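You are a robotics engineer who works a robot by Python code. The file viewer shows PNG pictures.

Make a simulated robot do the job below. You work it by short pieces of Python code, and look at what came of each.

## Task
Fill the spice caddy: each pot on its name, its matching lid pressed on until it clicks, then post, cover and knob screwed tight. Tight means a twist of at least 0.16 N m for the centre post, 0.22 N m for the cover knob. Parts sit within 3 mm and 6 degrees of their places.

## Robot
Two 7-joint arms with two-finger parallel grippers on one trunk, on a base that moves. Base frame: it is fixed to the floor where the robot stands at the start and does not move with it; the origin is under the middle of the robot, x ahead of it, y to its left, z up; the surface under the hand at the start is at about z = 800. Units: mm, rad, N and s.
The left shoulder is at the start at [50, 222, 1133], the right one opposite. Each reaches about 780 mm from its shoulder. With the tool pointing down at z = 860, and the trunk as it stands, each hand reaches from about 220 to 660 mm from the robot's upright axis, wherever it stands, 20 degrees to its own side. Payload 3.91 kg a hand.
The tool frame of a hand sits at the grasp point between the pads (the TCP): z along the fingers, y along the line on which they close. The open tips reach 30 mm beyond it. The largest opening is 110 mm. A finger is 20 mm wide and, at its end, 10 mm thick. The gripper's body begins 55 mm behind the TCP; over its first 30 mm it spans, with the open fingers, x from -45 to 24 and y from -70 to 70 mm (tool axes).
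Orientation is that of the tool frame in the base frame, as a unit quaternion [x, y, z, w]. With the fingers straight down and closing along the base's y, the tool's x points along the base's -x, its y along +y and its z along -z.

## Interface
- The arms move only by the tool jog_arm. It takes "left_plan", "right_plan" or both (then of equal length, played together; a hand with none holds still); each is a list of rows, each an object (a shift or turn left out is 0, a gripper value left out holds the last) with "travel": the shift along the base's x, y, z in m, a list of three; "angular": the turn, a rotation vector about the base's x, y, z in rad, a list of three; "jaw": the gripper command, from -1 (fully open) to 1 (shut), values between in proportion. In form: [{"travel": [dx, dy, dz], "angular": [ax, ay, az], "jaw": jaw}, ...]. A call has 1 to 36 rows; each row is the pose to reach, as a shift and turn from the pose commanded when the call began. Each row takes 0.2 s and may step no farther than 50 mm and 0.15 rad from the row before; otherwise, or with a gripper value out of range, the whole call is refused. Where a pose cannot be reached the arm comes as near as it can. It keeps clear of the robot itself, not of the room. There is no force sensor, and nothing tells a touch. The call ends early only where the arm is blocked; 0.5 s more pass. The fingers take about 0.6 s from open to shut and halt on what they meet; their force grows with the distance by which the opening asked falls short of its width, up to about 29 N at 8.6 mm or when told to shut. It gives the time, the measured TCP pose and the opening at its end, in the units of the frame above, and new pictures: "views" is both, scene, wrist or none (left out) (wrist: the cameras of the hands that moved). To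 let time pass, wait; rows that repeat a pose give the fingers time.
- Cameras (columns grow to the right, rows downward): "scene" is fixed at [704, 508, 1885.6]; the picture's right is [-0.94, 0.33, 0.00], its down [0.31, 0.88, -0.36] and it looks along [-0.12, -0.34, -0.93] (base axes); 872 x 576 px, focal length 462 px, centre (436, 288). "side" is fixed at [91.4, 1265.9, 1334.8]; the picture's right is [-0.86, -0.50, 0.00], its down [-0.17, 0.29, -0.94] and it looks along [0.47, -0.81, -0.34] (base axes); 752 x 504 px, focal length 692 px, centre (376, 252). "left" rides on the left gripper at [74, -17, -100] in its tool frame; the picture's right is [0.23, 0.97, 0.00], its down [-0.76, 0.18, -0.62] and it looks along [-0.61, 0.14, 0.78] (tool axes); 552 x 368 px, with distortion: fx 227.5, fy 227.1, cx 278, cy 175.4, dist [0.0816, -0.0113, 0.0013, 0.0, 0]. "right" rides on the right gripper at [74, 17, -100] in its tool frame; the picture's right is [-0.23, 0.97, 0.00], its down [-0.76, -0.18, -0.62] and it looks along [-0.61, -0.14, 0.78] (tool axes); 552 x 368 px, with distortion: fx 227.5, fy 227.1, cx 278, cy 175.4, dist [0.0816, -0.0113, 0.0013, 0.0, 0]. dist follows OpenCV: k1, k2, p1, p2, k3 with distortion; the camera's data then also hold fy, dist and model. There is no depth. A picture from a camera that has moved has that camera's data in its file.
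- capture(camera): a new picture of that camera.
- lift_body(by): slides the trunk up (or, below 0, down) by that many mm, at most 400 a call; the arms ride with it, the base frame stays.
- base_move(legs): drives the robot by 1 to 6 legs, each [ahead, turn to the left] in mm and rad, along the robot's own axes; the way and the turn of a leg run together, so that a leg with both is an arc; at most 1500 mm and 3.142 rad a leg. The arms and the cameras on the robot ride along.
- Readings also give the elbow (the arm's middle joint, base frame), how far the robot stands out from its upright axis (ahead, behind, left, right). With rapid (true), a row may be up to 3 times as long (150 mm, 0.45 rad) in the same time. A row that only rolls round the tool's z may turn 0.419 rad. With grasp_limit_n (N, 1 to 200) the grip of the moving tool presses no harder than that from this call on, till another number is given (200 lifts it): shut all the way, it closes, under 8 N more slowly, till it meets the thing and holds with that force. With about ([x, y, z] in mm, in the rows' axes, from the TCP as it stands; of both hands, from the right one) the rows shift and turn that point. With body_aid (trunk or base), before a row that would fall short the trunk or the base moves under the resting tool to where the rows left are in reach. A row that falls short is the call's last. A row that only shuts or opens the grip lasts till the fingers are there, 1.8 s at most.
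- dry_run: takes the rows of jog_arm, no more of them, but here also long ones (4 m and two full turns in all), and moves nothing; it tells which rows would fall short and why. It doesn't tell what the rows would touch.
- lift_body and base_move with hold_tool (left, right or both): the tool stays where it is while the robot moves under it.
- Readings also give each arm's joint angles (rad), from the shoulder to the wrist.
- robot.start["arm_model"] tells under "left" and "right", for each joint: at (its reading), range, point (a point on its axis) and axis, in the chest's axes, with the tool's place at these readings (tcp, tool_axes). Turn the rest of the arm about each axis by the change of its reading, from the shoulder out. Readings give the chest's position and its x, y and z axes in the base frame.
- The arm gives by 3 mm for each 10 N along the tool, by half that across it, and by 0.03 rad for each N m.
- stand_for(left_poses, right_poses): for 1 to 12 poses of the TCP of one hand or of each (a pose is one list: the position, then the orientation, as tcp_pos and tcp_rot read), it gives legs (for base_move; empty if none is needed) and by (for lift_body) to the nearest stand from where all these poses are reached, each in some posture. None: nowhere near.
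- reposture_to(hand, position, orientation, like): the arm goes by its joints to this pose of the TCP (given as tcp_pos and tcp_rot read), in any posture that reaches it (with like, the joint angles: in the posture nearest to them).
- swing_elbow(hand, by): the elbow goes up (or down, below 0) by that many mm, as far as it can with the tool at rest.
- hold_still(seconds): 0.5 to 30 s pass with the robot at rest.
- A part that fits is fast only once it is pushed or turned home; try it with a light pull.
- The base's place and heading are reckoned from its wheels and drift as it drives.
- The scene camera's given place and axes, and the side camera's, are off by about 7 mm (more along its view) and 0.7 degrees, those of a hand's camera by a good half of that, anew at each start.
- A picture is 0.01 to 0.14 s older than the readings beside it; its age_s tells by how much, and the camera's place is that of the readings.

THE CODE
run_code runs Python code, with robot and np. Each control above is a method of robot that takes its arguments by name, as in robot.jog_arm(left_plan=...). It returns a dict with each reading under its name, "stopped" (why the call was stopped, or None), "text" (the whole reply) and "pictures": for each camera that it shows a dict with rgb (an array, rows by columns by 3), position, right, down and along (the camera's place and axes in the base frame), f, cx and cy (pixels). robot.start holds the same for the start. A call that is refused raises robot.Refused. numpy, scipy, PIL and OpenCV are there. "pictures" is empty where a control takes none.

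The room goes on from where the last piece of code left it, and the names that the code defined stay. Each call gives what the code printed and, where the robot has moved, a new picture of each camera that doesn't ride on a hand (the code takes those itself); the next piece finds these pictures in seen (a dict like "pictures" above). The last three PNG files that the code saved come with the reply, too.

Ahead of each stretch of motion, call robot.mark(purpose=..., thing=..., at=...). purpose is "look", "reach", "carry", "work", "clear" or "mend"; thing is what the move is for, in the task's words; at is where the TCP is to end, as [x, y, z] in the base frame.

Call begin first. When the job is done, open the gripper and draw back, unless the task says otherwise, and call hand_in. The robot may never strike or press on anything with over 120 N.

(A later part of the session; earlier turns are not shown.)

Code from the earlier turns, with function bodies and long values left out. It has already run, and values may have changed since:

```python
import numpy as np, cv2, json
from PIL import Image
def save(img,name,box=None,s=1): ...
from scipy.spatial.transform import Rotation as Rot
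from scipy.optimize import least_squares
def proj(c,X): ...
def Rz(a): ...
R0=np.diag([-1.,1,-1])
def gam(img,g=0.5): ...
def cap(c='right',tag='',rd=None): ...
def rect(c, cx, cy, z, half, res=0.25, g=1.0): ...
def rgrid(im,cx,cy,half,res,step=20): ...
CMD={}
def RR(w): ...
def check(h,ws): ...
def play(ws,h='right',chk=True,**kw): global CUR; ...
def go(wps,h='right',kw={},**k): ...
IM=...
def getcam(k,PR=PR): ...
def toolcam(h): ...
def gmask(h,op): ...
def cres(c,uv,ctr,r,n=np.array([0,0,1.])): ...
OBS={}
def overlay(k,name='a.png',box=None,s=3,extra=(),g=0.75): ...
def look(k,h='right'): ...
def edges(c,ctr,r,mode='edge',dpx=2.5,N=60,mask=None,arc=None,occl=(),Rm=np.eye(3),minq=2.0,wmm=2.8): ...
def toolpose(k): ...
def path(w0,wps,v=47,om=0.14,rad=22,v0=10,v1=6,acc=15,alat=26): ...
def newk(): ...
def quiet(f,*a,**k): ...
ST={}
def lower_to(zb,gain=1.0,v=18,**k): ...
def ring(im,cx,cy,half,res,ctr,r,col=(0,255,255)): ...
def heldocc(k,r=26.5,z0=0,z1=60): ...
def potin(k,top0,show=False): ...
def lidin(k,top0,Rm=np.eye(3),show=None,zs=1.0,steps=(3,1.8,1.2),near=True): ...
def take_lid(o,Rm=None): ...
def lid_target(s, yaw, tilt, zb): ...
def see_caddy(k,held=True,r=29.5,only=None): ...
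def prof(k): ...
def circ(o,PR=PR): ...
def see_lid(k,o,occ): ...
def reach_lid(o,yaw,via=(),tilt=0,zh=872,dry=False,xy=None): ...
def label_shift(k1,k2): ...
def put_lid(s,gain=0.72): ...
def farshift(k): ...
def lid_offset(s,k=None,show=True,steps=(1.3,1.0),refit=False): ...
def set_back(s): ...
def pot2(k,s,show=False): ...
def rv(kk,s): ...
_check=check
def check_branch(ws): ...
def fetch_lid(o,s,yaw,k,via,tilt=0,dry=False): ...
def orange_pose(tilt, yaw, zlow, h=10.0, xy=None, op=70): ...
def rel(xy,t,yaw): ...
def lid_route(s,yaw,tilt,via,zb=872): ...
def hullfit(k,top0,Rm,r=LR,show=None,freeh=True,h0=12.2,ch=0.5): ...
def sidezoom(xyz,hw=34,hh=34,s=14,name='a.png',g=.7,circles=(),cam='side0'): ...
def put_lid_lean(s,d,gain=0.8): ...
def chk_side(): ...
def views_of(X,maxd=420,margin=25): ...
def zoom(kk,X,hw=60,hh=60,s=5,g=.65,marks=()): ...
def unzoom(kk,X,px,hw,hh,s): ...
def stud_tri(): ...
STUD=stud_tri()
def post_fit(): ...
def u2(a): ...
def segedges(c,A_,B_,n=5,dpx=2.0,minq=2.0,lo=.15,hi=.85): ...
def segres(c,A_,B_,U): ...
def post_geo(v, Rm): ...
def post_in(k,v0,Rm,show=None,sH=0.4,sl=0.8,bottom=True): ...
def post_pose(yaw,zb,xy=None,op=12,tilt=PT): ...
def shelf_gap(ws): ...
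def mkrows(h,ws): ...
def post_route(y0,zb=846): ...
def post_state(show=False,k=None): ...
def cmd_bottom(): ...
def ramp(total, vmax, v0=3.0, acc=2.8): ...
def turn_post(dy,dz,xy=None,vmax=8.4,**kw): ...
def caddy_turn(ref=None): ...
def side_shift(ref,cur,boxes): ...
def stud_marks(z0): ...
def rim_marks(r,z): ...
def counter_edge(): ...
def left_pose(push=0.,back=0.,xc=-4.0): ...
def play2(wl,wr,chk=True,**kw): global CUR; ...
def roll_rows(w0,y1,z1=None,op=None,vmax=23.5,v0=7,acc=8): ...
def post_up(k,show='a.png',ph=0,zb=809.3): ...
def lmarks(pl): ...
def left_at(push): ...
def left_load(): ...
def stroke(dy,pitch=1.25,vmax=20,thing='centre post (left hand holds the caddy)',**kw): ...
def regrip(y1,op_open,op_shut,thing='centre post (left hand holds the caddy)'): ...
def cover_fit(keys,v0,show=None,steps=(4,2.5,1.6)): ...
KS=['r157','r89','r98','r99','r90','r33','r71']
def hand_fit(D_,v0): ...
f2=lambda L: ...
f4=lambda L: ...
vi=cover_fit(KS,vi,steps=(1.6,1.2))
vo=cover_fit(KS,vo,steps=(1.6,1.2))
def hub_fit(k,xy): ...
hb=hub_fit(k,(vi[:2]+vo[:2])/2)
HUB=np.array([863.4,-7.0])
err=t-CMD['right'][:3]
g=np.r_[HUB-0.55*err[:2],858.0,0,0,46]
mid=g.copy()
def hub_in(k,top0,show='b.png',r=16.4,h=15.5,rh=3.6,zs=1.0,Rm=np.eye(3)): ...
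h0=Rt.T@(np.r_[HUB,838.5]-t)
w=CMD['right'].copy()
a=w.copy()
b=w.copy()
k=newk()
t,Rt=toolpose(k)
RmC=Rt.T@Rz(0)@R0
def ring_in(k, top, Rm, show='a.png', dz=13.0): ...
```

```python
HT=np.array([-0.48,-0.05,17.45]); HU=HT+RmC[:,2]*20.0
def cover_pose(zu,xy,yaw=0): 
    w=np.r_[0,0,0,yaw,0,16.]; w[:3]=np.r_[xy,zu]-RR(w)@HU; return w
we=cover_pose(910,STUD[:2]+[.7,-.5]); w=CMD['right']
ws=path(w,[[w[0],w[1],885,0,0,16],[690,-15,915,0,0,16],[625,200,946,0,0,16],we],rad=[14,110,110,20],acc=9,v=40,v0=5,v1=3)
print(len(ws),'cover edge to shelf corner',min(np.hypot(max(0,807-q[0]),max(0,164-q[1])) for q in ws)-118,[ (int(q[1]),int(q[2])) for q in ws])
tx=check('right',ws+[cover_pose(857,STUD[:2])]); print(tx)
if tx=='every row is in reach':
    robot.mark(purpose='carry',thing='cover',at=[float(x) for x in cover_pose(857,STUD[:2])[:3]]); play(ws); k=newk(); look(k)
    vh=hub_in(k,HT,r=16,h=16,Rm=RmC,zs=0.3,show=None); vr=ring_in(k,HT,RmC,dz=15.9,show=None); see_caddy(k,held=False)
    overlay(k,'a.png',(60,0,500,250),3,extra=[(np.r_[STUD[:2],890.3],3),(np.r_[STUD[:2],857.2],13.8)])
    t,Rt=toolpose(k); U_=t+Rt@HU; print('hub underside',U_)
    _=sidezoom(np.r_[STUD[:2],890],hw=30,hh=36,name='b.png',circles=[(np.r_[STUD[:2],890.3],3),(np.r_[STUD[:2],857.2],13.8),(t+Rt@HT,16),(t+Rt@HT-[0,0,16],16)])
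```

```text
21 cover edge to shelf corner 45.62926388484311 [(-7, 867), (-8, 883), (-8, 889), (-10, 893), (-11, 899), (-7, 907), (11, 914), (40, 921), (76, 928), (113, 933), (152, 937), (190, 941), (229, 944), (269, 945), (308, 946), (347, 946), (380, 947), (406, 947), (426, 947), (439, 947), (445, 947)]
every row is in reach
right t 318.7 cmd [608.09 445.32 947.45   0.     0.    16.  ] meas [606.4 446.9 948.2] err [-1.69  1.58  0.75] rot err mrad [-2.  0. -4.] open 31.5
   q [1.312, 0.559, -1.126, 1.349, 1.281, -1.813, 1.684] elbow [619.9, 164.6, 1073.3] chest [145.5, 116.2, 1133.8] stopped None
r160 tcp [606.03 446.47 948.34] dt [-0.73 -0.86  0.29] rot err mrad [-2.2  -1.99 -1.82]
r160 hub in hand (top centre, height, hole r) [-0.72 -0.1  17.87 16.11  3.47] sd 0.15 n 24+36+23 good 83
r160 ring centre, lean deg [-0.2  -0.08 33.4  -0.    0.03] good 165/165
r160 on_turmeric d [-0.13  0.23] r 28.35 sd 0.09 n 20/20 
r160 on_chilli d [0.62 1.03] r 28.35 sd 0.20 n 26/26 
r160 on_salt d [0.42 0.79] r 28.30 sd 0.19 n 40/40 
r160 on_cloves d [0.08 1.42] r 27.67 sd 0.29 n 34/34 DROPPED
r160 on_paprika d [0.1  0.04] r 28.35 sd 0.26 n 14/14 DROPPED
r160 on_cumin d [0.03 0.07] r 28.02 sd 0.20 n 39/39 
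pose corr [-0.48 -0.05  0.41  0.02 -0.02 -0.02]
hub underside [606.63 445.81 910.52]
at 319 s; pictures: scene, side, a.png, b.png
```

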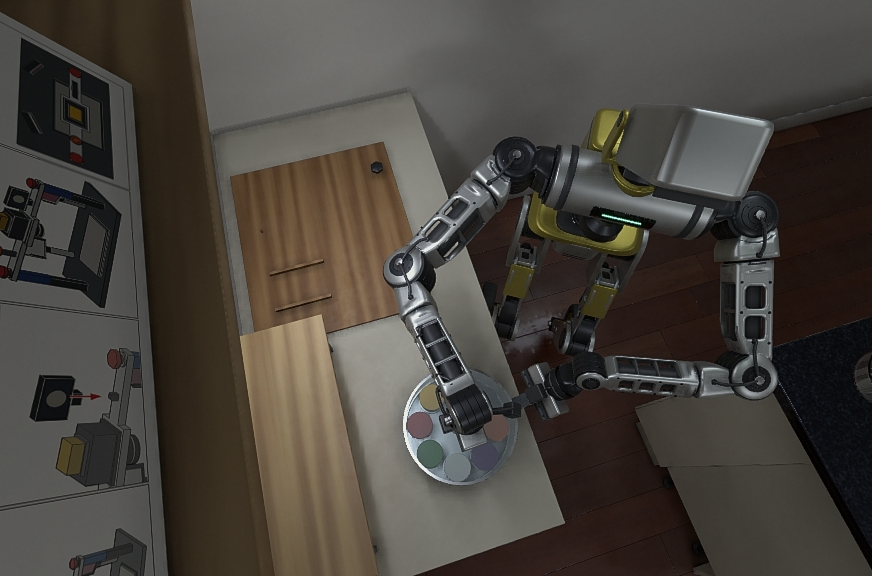

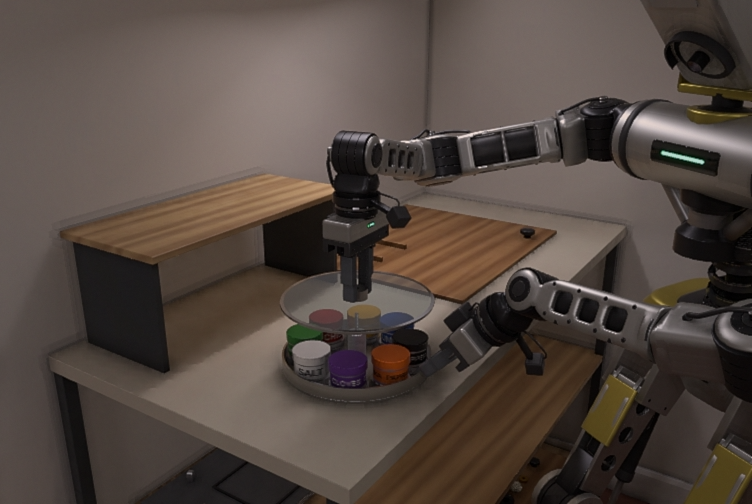

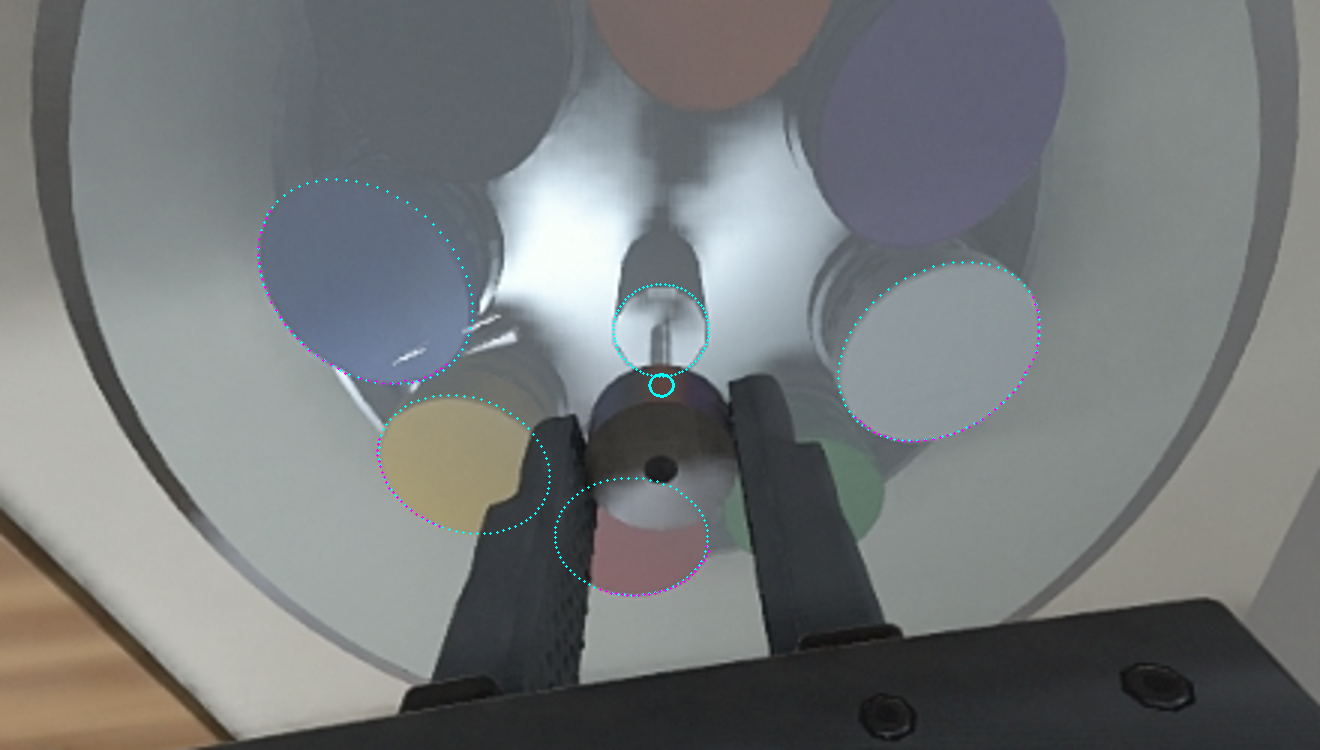

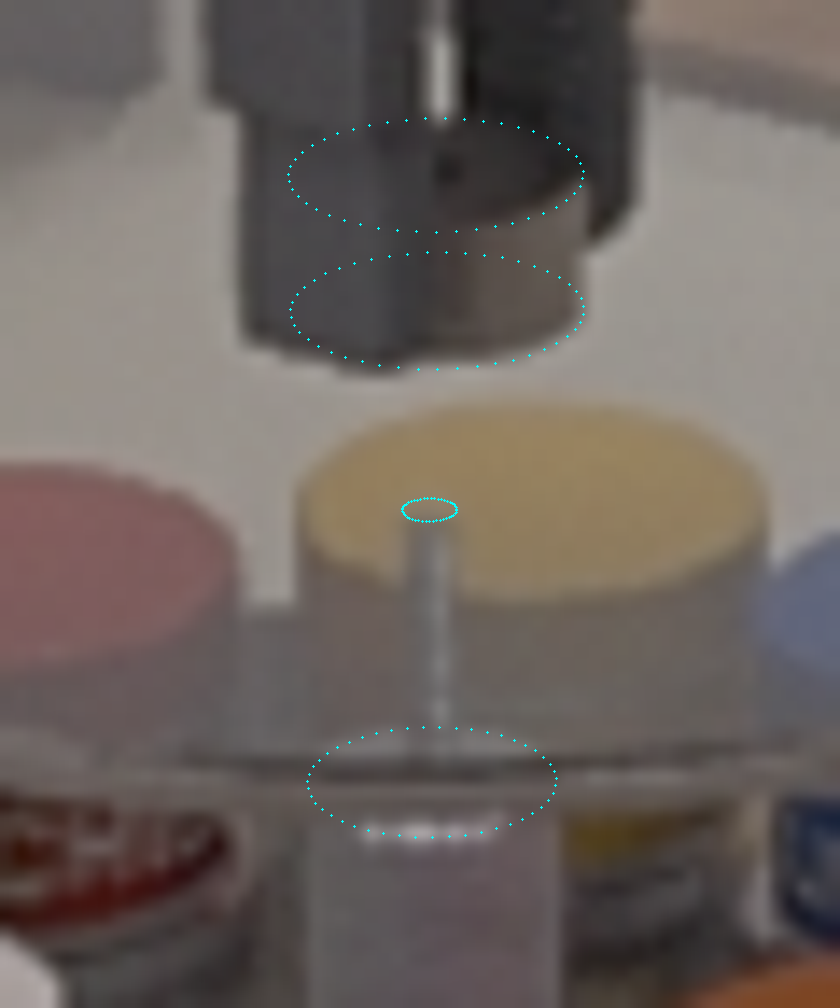

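```python
def cover_state(k=None,show=True):
    if k is None: k=newk(); look(k); quiet(see_caddy,k,held=False)
    t,Rt=toolpose(k); U_=t+Rt@HU; cc=getcam(k); vr=quiet(ring_in,k,HT,RmC,dz=15.9,show=None); vh=quiet(hub_in,k,HT,r=16,h=16,Rm=RmC,zs=0.3,show=None)
    msg=''
    if U_[2]>886:
        u=edges(cc,np.r_[STUD[:2],857.2],13.55,'edge',dpx=2,N=30,arc=(95,285))
        if len(u)>8:
            s=least_squares(lambda x:cres(cc,u,np.r_[x,857.2],13.55,np.array([0,0,1.])),STUD[:2],loss='cauchy',f_scale=.5); msg='post top seen at %s off'%np.round(s.x-STUD[:2],2)
    ST.update(k=k,B=U_,d=STUD[:2]-U_[:2]); print('underside',U_,'d',ST['d'],'ring lean',vr[3:],'hub',vh[:3],'tool lean mrad',1000*(Rt@RmC[:,2])[:2],'lids',sum(kk==k for kk,o in OBS),msg)
    if show: save(zoom(k,U_,45,50,9,marks=[np.c_[STUD[0]+13.7*np.cos(np.linspace(0,6.28,40)),STUD[1]+13.7*np.sin(np.linspace(0,6.28,40)),np.full(40,857.2)],np.c_[np.full((12,2),STUD[:2]),np.linspace(857,890,12)]]),'a.png')
    return k
cover_state(k,show=False); lower_to(893.5,gain=0.65); k=cover_state(); t,Rt=toolpose(k)
_=sidezoom(np.r_[STUD[:2],890],hw=30,hh=36,name='b.png',circles=[(np.r_[STUD[:2],890.3],3),(np.r_[STUD[:2],857.2],13.8),(t+Rt@HT,16),(t+Rt@HT-[0,0,16],16)])
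```

```text
underside [606.63 445.81 910.52] d [ 1.23 -0.01] ring lean [-0.    0.03] hub [-0.72 -0.1  17.87] tool lean mrad [ 1.41 -1.26] lids 4 post top seen at [0.64 0.03] off
right t 319.6 cmd [608.89 445.31 930.43   0.     0.    16.  ] meas [607.6 445.3 930.6] err [-1.29 -0.01  0.17] rot err mrad [ 0.  0. -4.] open 31.5
   q [1.279, 0.564, -1.133, 1.349, 1.264, -1.78, 1.677] elbow [617.5, 163.7, 1069.0] chest [145.5, 116.2, 1133.8] stopped None
r161 tcp [607.54 446.04 930.27] dt [-0.11  1.47 -0.67] rot err mrad [-0.36 -3.05 -1.24]
underside [608.07 444.88 892.81] d [-0.2   0.91] ring lean [0.01 0.01] hub [-0.6  -0.09 17.69] tool lean mrad [2.81 0.24] lids 5 post top seen at [ 0.38 -0.52] off
at 320 s; pictures: scene, side, a.png, b.png
```

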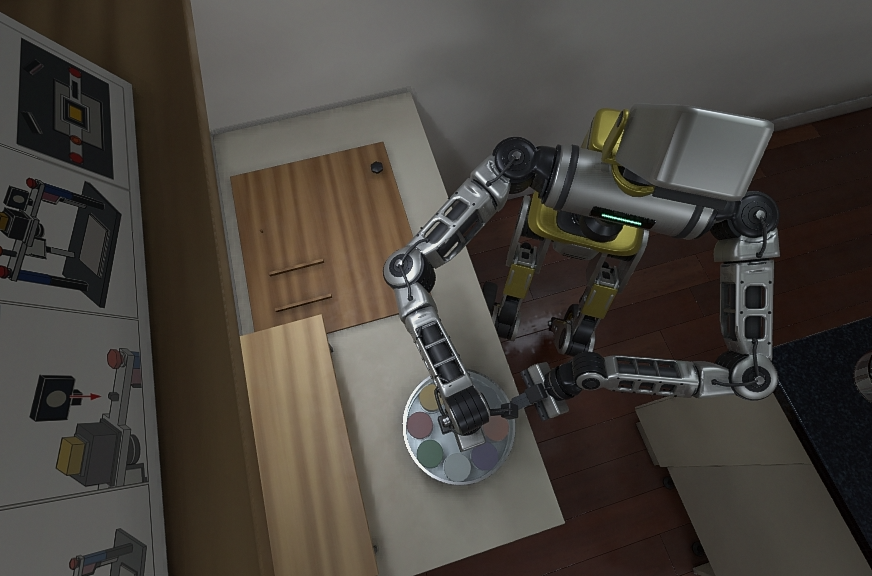

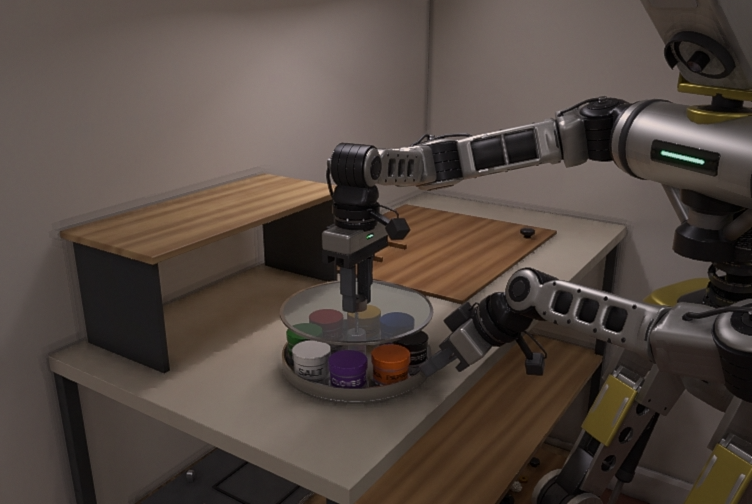

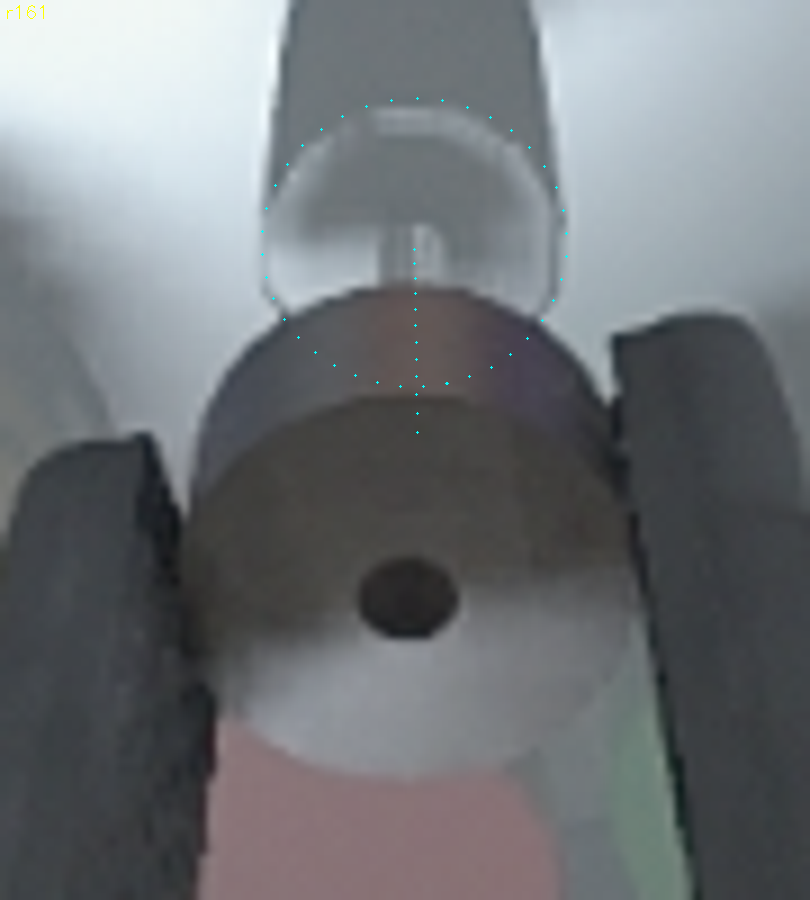

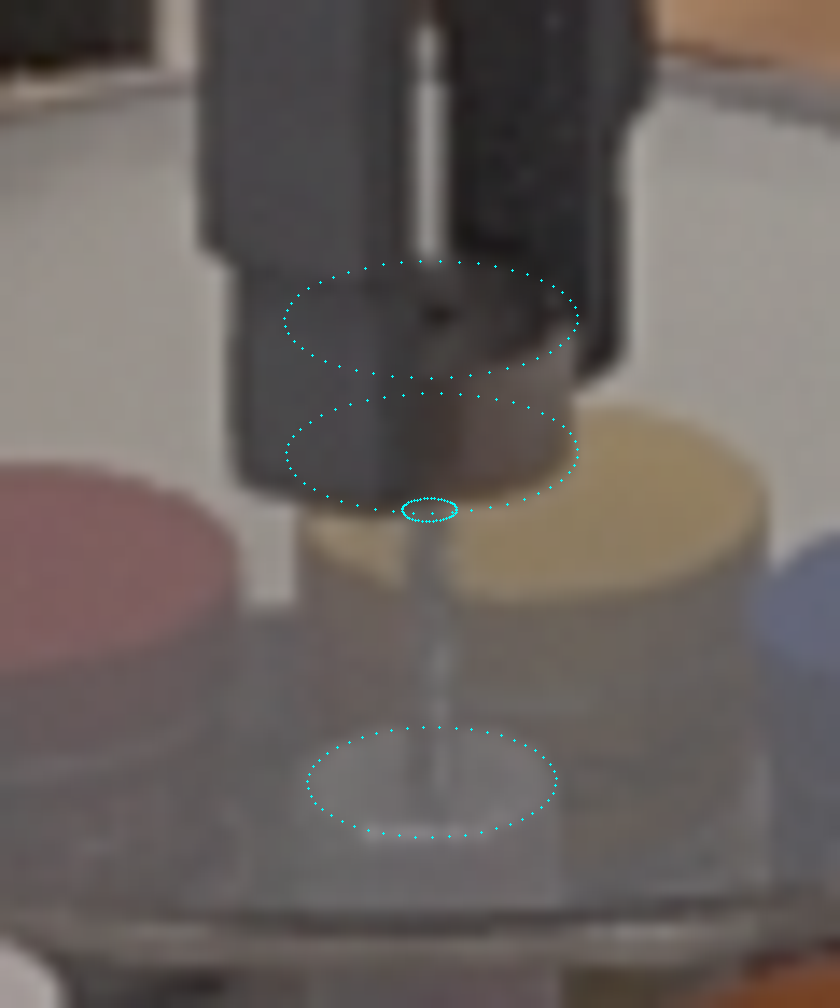

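```python
w=CMD['right'].copy(); w[:2]+=0.7*np.array([0.1,0.55]); z0=w[2]
play([np.r_[w[:2],z0-e,w[3:]] for e in (1,3,5.5,8)]); k=cover_state()
```

```text
right t 320.6 cmd [608.96 445.69 922.43   0.     0.    16.  ] meas [608.4 445.1 923.5] err [-0.56 -0.59  1.07] rot err mrad [-2.  0. -4.] open 31.5
   q [1.269, 0.56, -1.136, 1.342, 1.255, -1.768, 1.674] elbow [617.7, 162.3, 1060.8] chest [145.5, 116.2, 1133.8] stopped None
r162 tcp [608.5  445.54 923.38] dt [ 0.2   0.88 -0.24] rot err mrad [-0.89 -0.58 -3.11]
underside [608.35 445.75 886.58] d [-0.49  0.04] ring lean [-0.01  0.04] hub [-0.59 -0.09 17.67] tool lean mrad [0.34 0.48] lids 4 post top seen at [ 0.5  -0.38] off
at 321 s; pictures: scene, side, a.png
```

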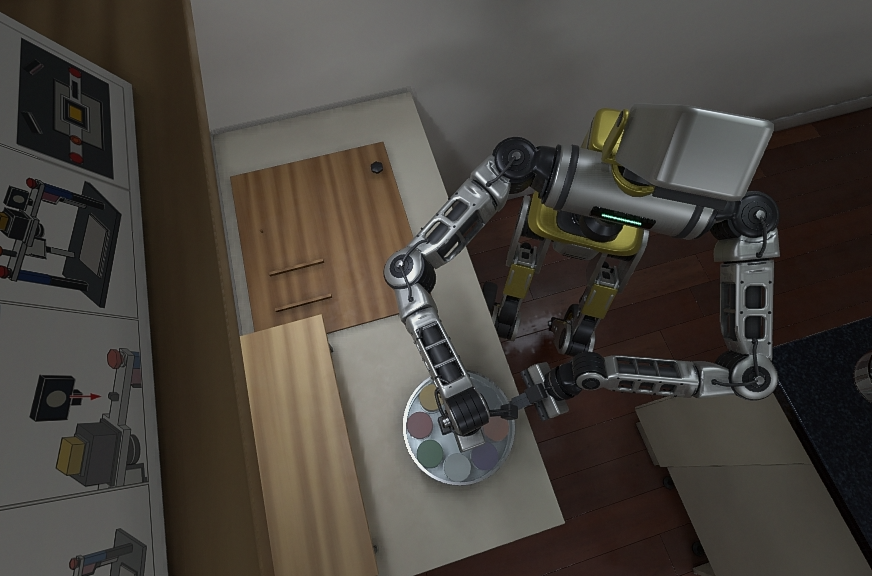

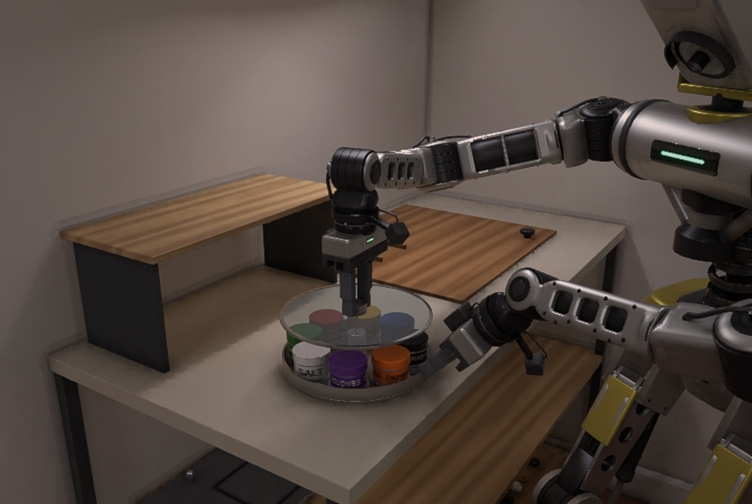

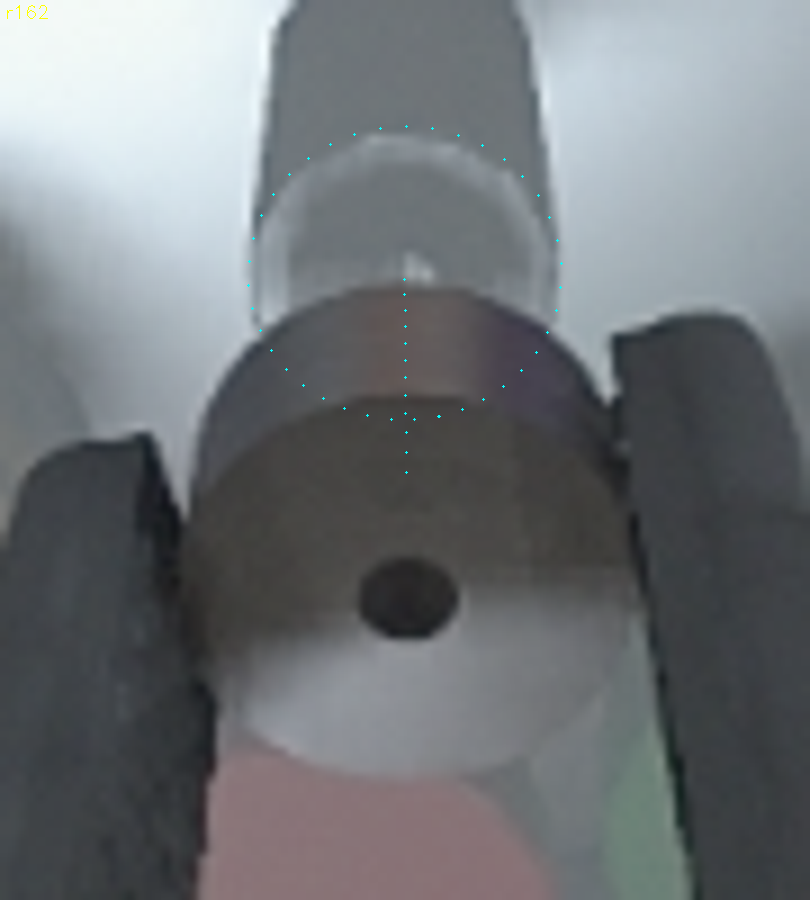

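```python
w=CMD['right'].copy(); z0=w[2]
play([np.r_[w[:2],z0-e,w[3:]] for e in (2.5,5)]); k=cover_state()
```

```text
right t 321.3 cmd [608.96 445.69 917.43   0.     0.    16.  ] meas [606.8 446.  919.1] err [-2.16  0.31  1.67] rot err mrad [-2.  0. -4.] open 31.5
   q [1.258, 0.559, -1.14, 1.339, 1.248, -1.758, 1.67] elbow [616.3, 164.5, 1061.7] chest [145.5, 116.1, 1133.8] stopped None
r163 tcp [607.6  446.23 918.27] dt [ 1.6   0.46 -1.66] rot err mrad [-1.1  -0.25 -1.71]
underside [607.95 446.22 881.02] d [-0.08 -0.43] ring lean [ 0.   -0.01] hub [-0.66 -0.08 17.74] tool lean mrad [0.08 0.23] lids 3
at 321 s; pictures: scene, side, a.png
```

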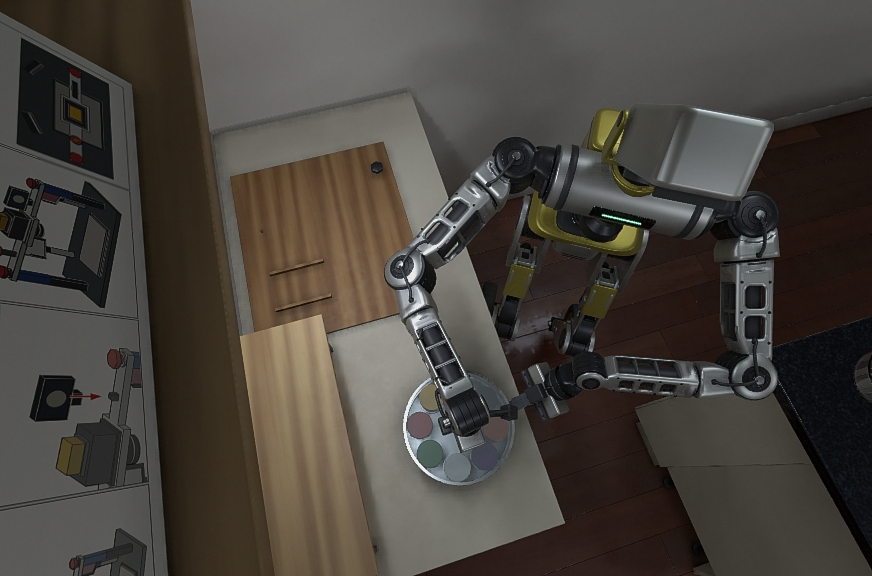

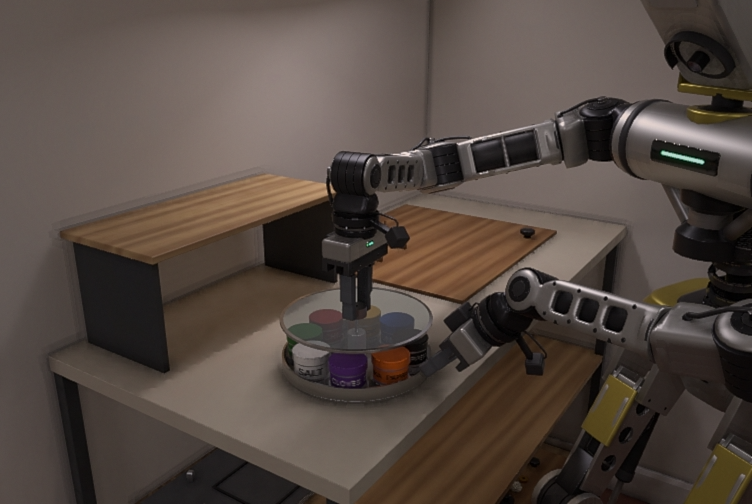

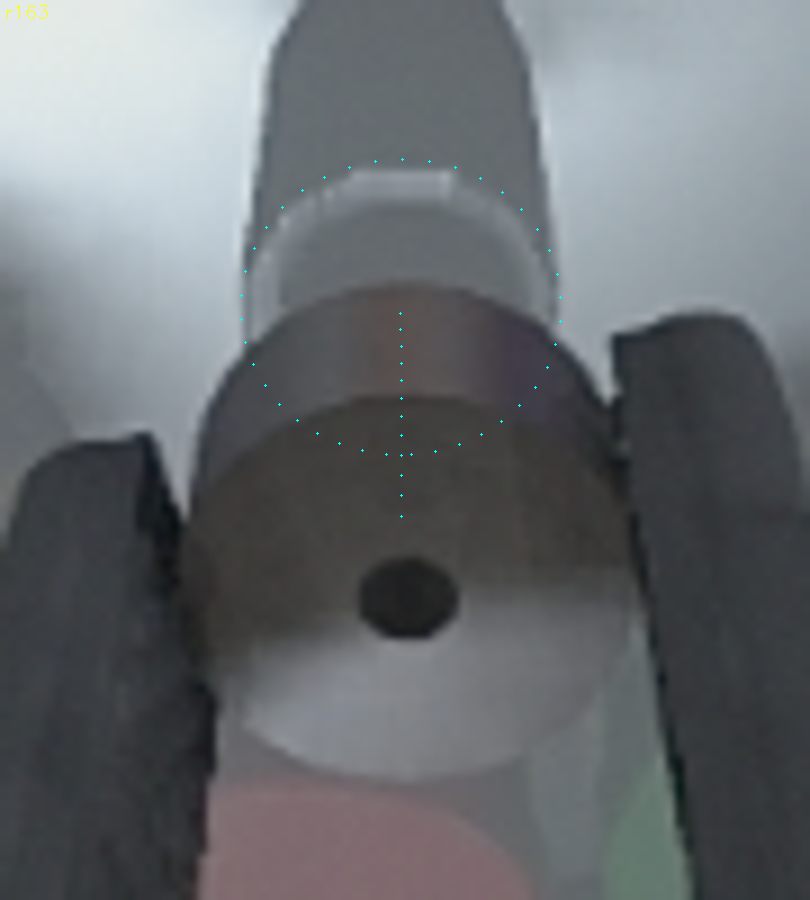

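```python
w=CMD['right'].copy(); w[:2]+=[-0.1,-0.2]; z0=w[2]
play([np.r_[w[:2],z0-e,w[3:]] for e in (4,11,18,22.5,25,26)]); k=cover_state()
pl=cap('left'); save(lmarks(pl),'b.png')
```

```text
right t 322.7 cmd [608.86 445.49 891.43   0.     0.    16.  ] meas [607.6 445.9 894.3] err [-1.26  0.41  2.87] rot err mrad [-2.  0. -4.] open 31.5
   q [1.218, 0.553, -1.15, 1.321, 1.222, -1.712, 1.658] elbow [613.2, 162.2, 1051.0] chest [145.3, 115.8, 1134.0] stopped None
r164 tcp [608.27 446.43 894.3 ] dt [ 1.33  1.06 -0.  ] rot err mrad [-2.06 -0.87 -3.15]
underside [608.77 446.32 856.84] d [-0.9  -0.52] ring lean [0.   0.02] hub [-0.53 -0.05 17.66] tool lean mrad [ 0.48 -1.02] lids 4
at 323 s; pictures: scene, side, a.png, b.png
```

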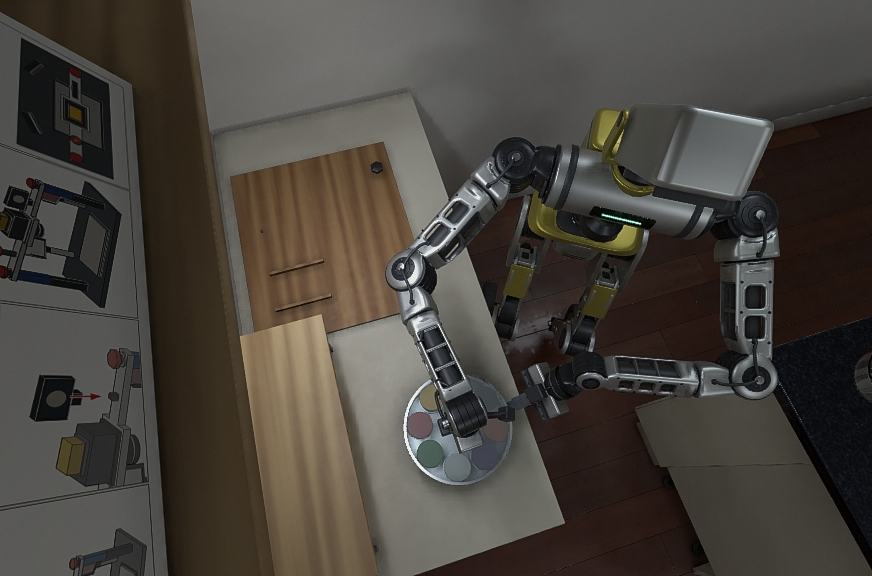

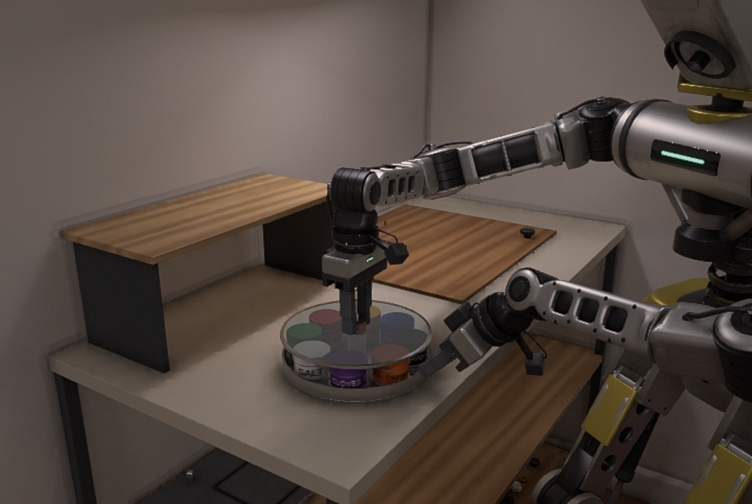

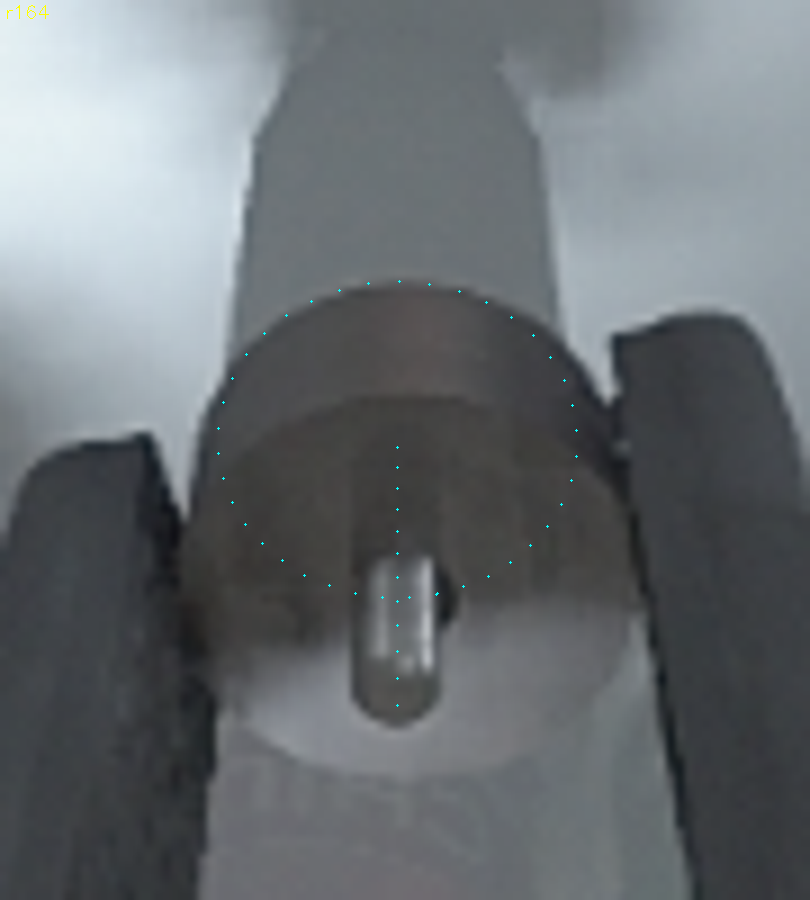

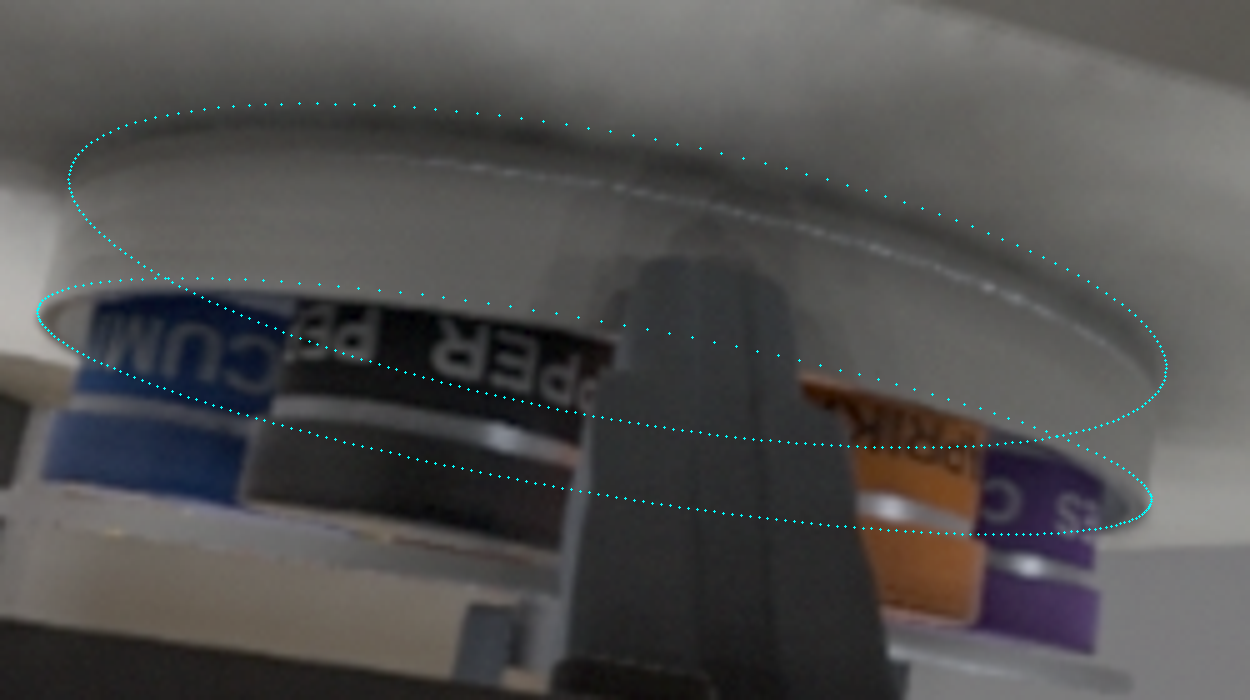

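```python
KN=np.array([581.4,-275.8])
save(np.vstack([np.hstack([zoom(q,[*KN,820],42,42,7,g=.5) for q in('r48','r49')]),np.hstack([zoom(q,[*KN,820],42,42,7,g=.5) for q in('r80','r81')])]),'a.png')
save(np.hstack([rgrid(rect(getcam(q),*KN,829.5,28,0.1,g=.5),*KN,28,0.1,10) for q in('r49','r107')]),'b.png')
sidezoom(np.r_[KN,820],hw=16,hh=14,s=24,name='c.png');
```

```text
at 323 s; pictures: a.png, b.png, c.png
```

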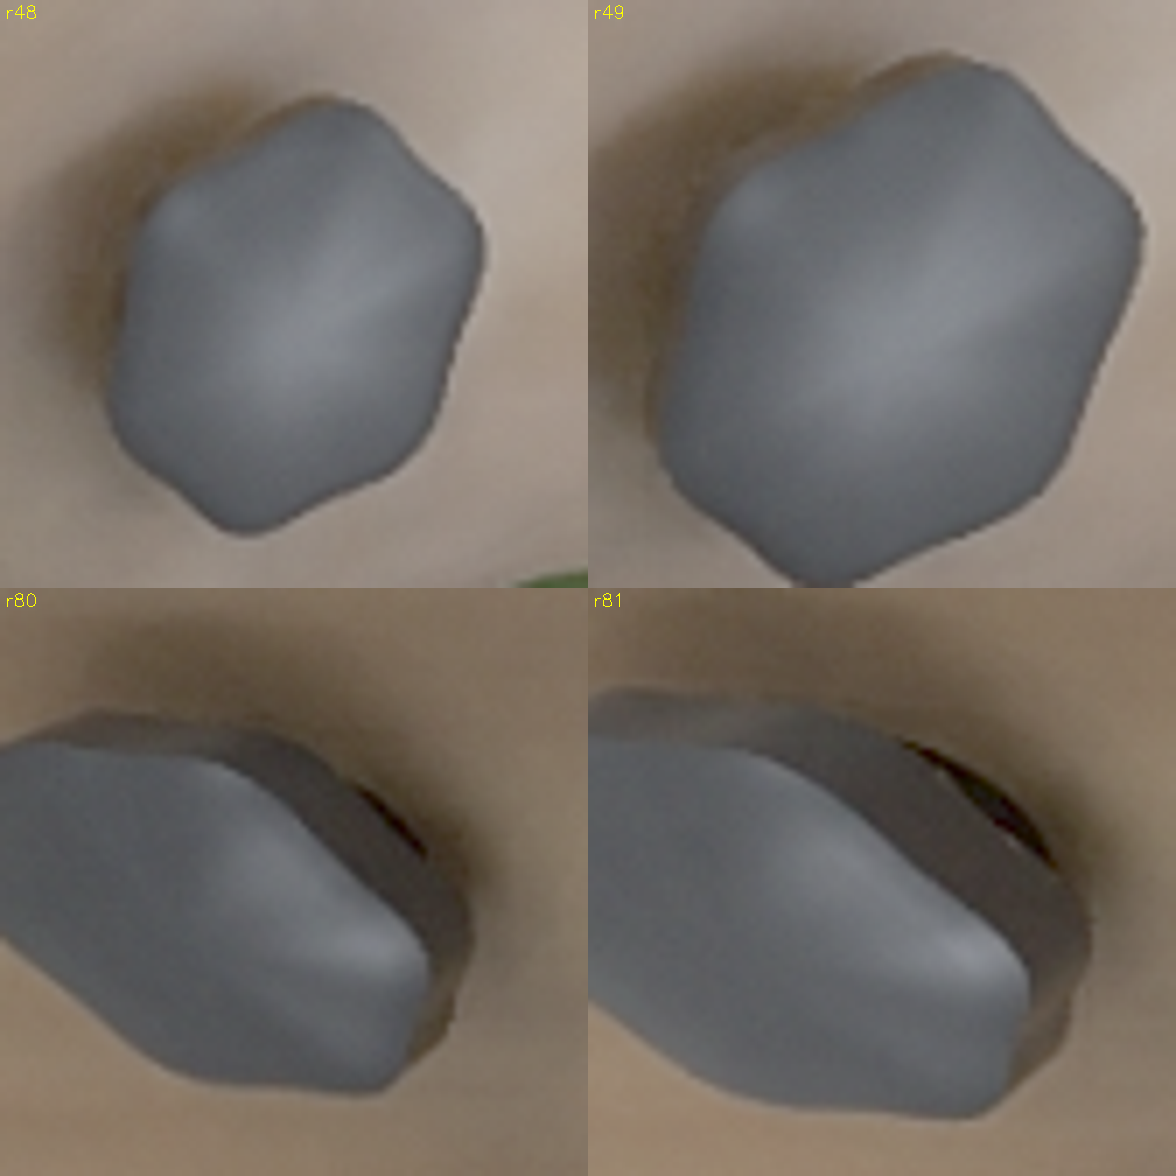

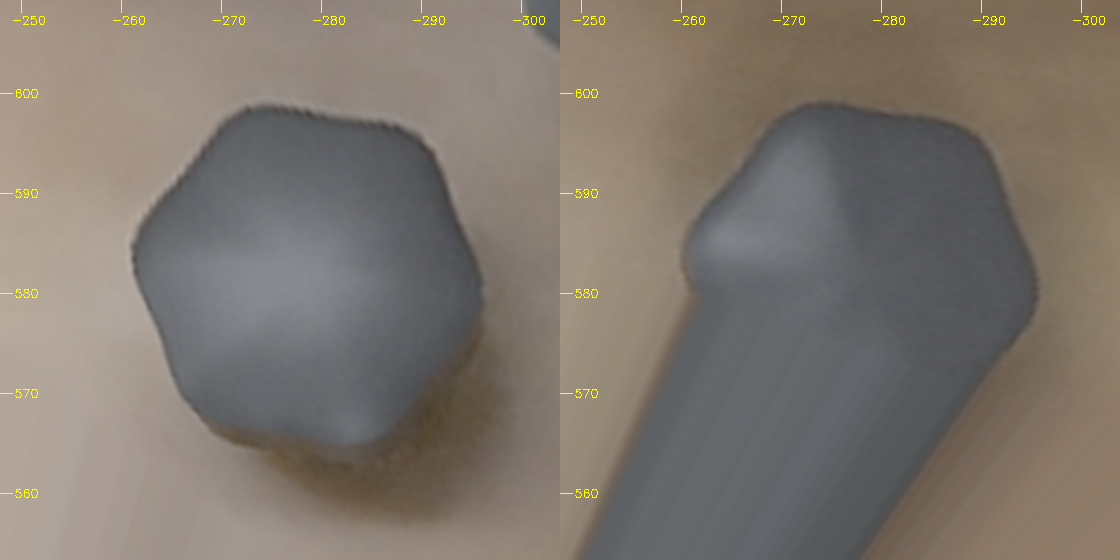

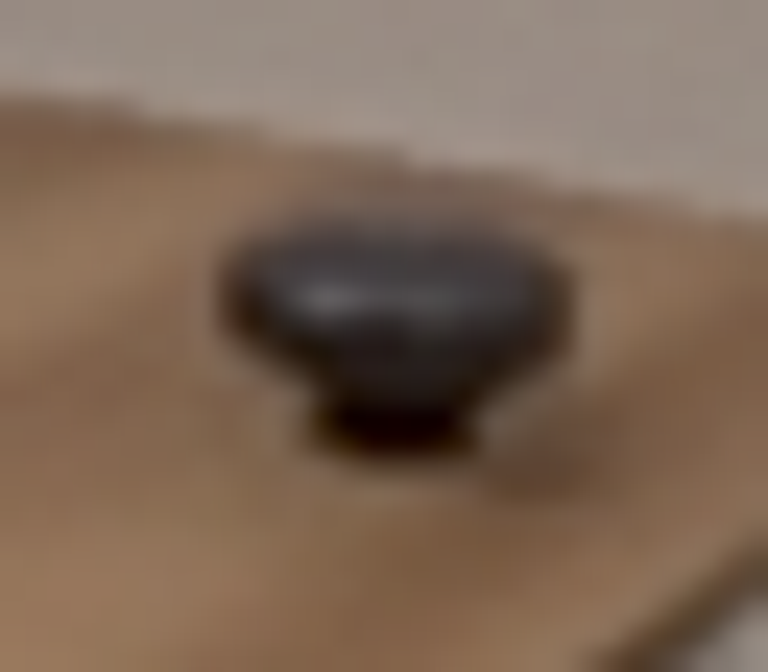

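```python
KN=np.array([581.7,-278.4])
def knob_reach(yaw):
    w=CMD['right'].copy(); o=w.copy(); o[2]=893.8; o[5]=50
    hv=np.r_[KN+[.3,-.6],872,yaw,0,52]
    return [o]+path(o,[[w[0],w[1],936,0,0,50],[655,260,925,yaw*.27,0,52],[690,-60,878,yaw*.7,0,52],hv],rad=[12,130,150,20],acc=12,v1=4)
def knob_carry(w,y1,zt=950):
    V=[np.array([690,-70,872.]),np.array([660,215,925.]),np.array([*(STUD[:2]+[.7,-.5]),zt])]; L=[w[:2]]+[q[:2] for q in V]; f=np.cumsum([np.linalg.norm(L[i+1]-L[i]) for i in range(len(L)-1)]); f/=f[-1]
    return path(w,[[w[0],w[1],868,*w[3:]]]+[[*q,w[3]+(y1-w[3])*g_,0,w[5]] for q,g_ in zip(V,f)],rad=[10,130,120,20],acc=12,v1=4,v=45,om=0.146)
for yaw in (21.5,81.5):
    a=knob_reach(yaw); g=np.r_[KN,847,yaw,0,20]; b=knob_carry(g,240); e=b[-1].copy(); e[2]=912
    seq=a[::2]+[a[-1],g]+b[::2]+[b[-1],e]+[np.r_[e[:3],y,0,20] for y in(165,90,15,-70)]
    print(yaw,len(a),len(b),len(seq),'shelf gap %.0f %.0f'%(shelf_gap(a),shelf_gap(b)),_check('right',seq[:36]))
```

```text
21.5 23 31 36 shelf gap 115 42 every row is in reach
81.5 23 24 32 shelf gap 91 34 every row is in reach
at 323 s; pictures: scene, side
```

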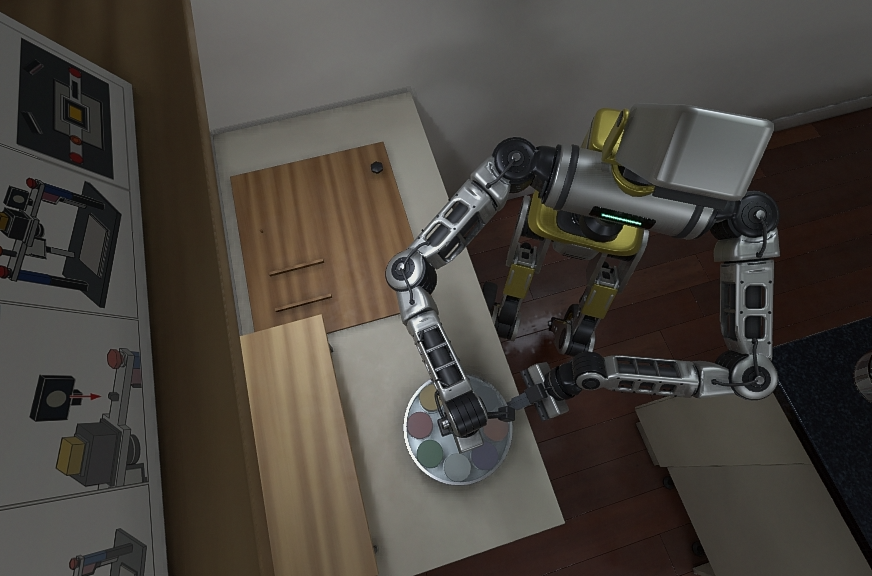

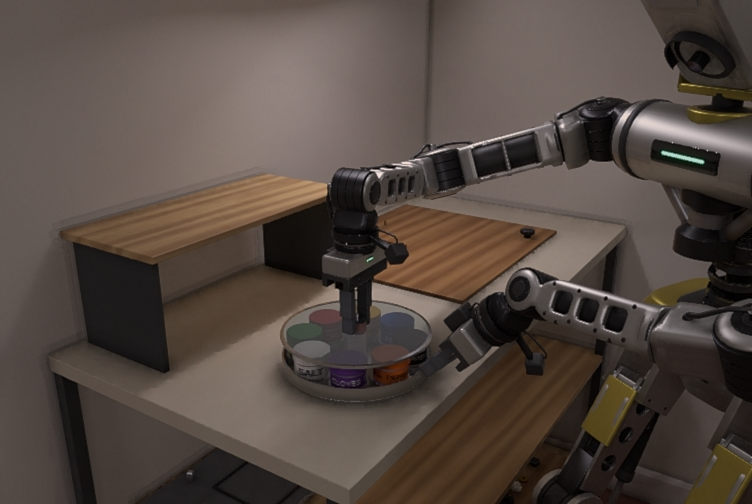

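```python
a=knob_reach(81.5); robot.mark(purpose='clear',thing='cover',at=[float(a[0][0]),float(a[0][1]),936.])
play([a[0],a[0]],chk=False); kc=newk(); look(kc); quiet(see_caddy,kc,held=False)
vh=hub_in(kc,HT,r=16,h=16,Rm=RmC,zs=0.3,show='c.png'); vr=ring_in(kc,vh[:3],RmC,dz=15.9,show=None); t,Rt=toolpose(kc); print('hub top',t+Rt@vh[:3])
robot.mark(purpose='reach',thing='cover knob',at=[float(KN[0]),float(KN[1]),847.])
play(a[1:]); k=newk(); look(k)
def star(th,r0=16.85,a=0.9): return r0+a*np.cos(6*th)
def star_pts(ctr,ph,Rm=np.eye(3),n=72,**kw):
    th=np.linspace(0,2*np.pi,n,endpoint=False); r=star(th,**kw); th=th+np.radians(ph); return np.array(ctr)+np.c_[r*np.cos(th),r*np.sin(th),0*th]@Rm.T
save(zoom(k,[*KN,824],40,40,11,g=.5,marks=[star_pts([*KN,829.5],21.5)]),'a.png')
```

```text
right t 323.5 cmd [608.86 445.49 893.8    0.     0.    50.  ] meas [607.3 445.6 894.3] err [-1.56  0.11  0.5 ] rot err mrad [-2.  0. -4.] open 50.6
   q [1.216, 0.555, -1.15, 1.325, 1.222, -1.712, 1.66] elbow [619.3, 162.3, 1048.3] chest [145.4, 116.1, 1133.8] stopped None
r165 tcp [607.72 446.41 893.66] dt [ 0.84  1.62 -1.28] rot err mrad [-2.09 -2.53 -0.89]
r165 hub in hand (top centre, height, hole r) [-0.76 -0.14 16.46 15.96  2.62] sd 0.27 n 16+50+23 good 84
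r165 ring centre, lean deg [-0.54 -0.18 32.64 -0.05 -0.02] good 154/154
hub top [608.66 446.31 877.16]
right t 328.3 cmd [ 582.  -279.   872.    81.5    0.    52. ] meas [ 580.3 -278.9  872.1] err [-1.7  0.1  0.1] rot err mrad [ 3.91 -4.54 -3.02] open 51.1
   q [0.874, 2.564, -2.047, 1.824, 2.173, -0.679, -1.635] elbow [395.1, -221.9, 1278.7] chest [145.6, 115.9, 1132.6] stopped None
r166 tcp [ 579.74 -278.62  872.76] dt [-1.12  0.56  1.32] rot err mrad [ 3.36 -3.09 -0.76]
at 328 s; pictures: scene, side, c.png, a.png
```

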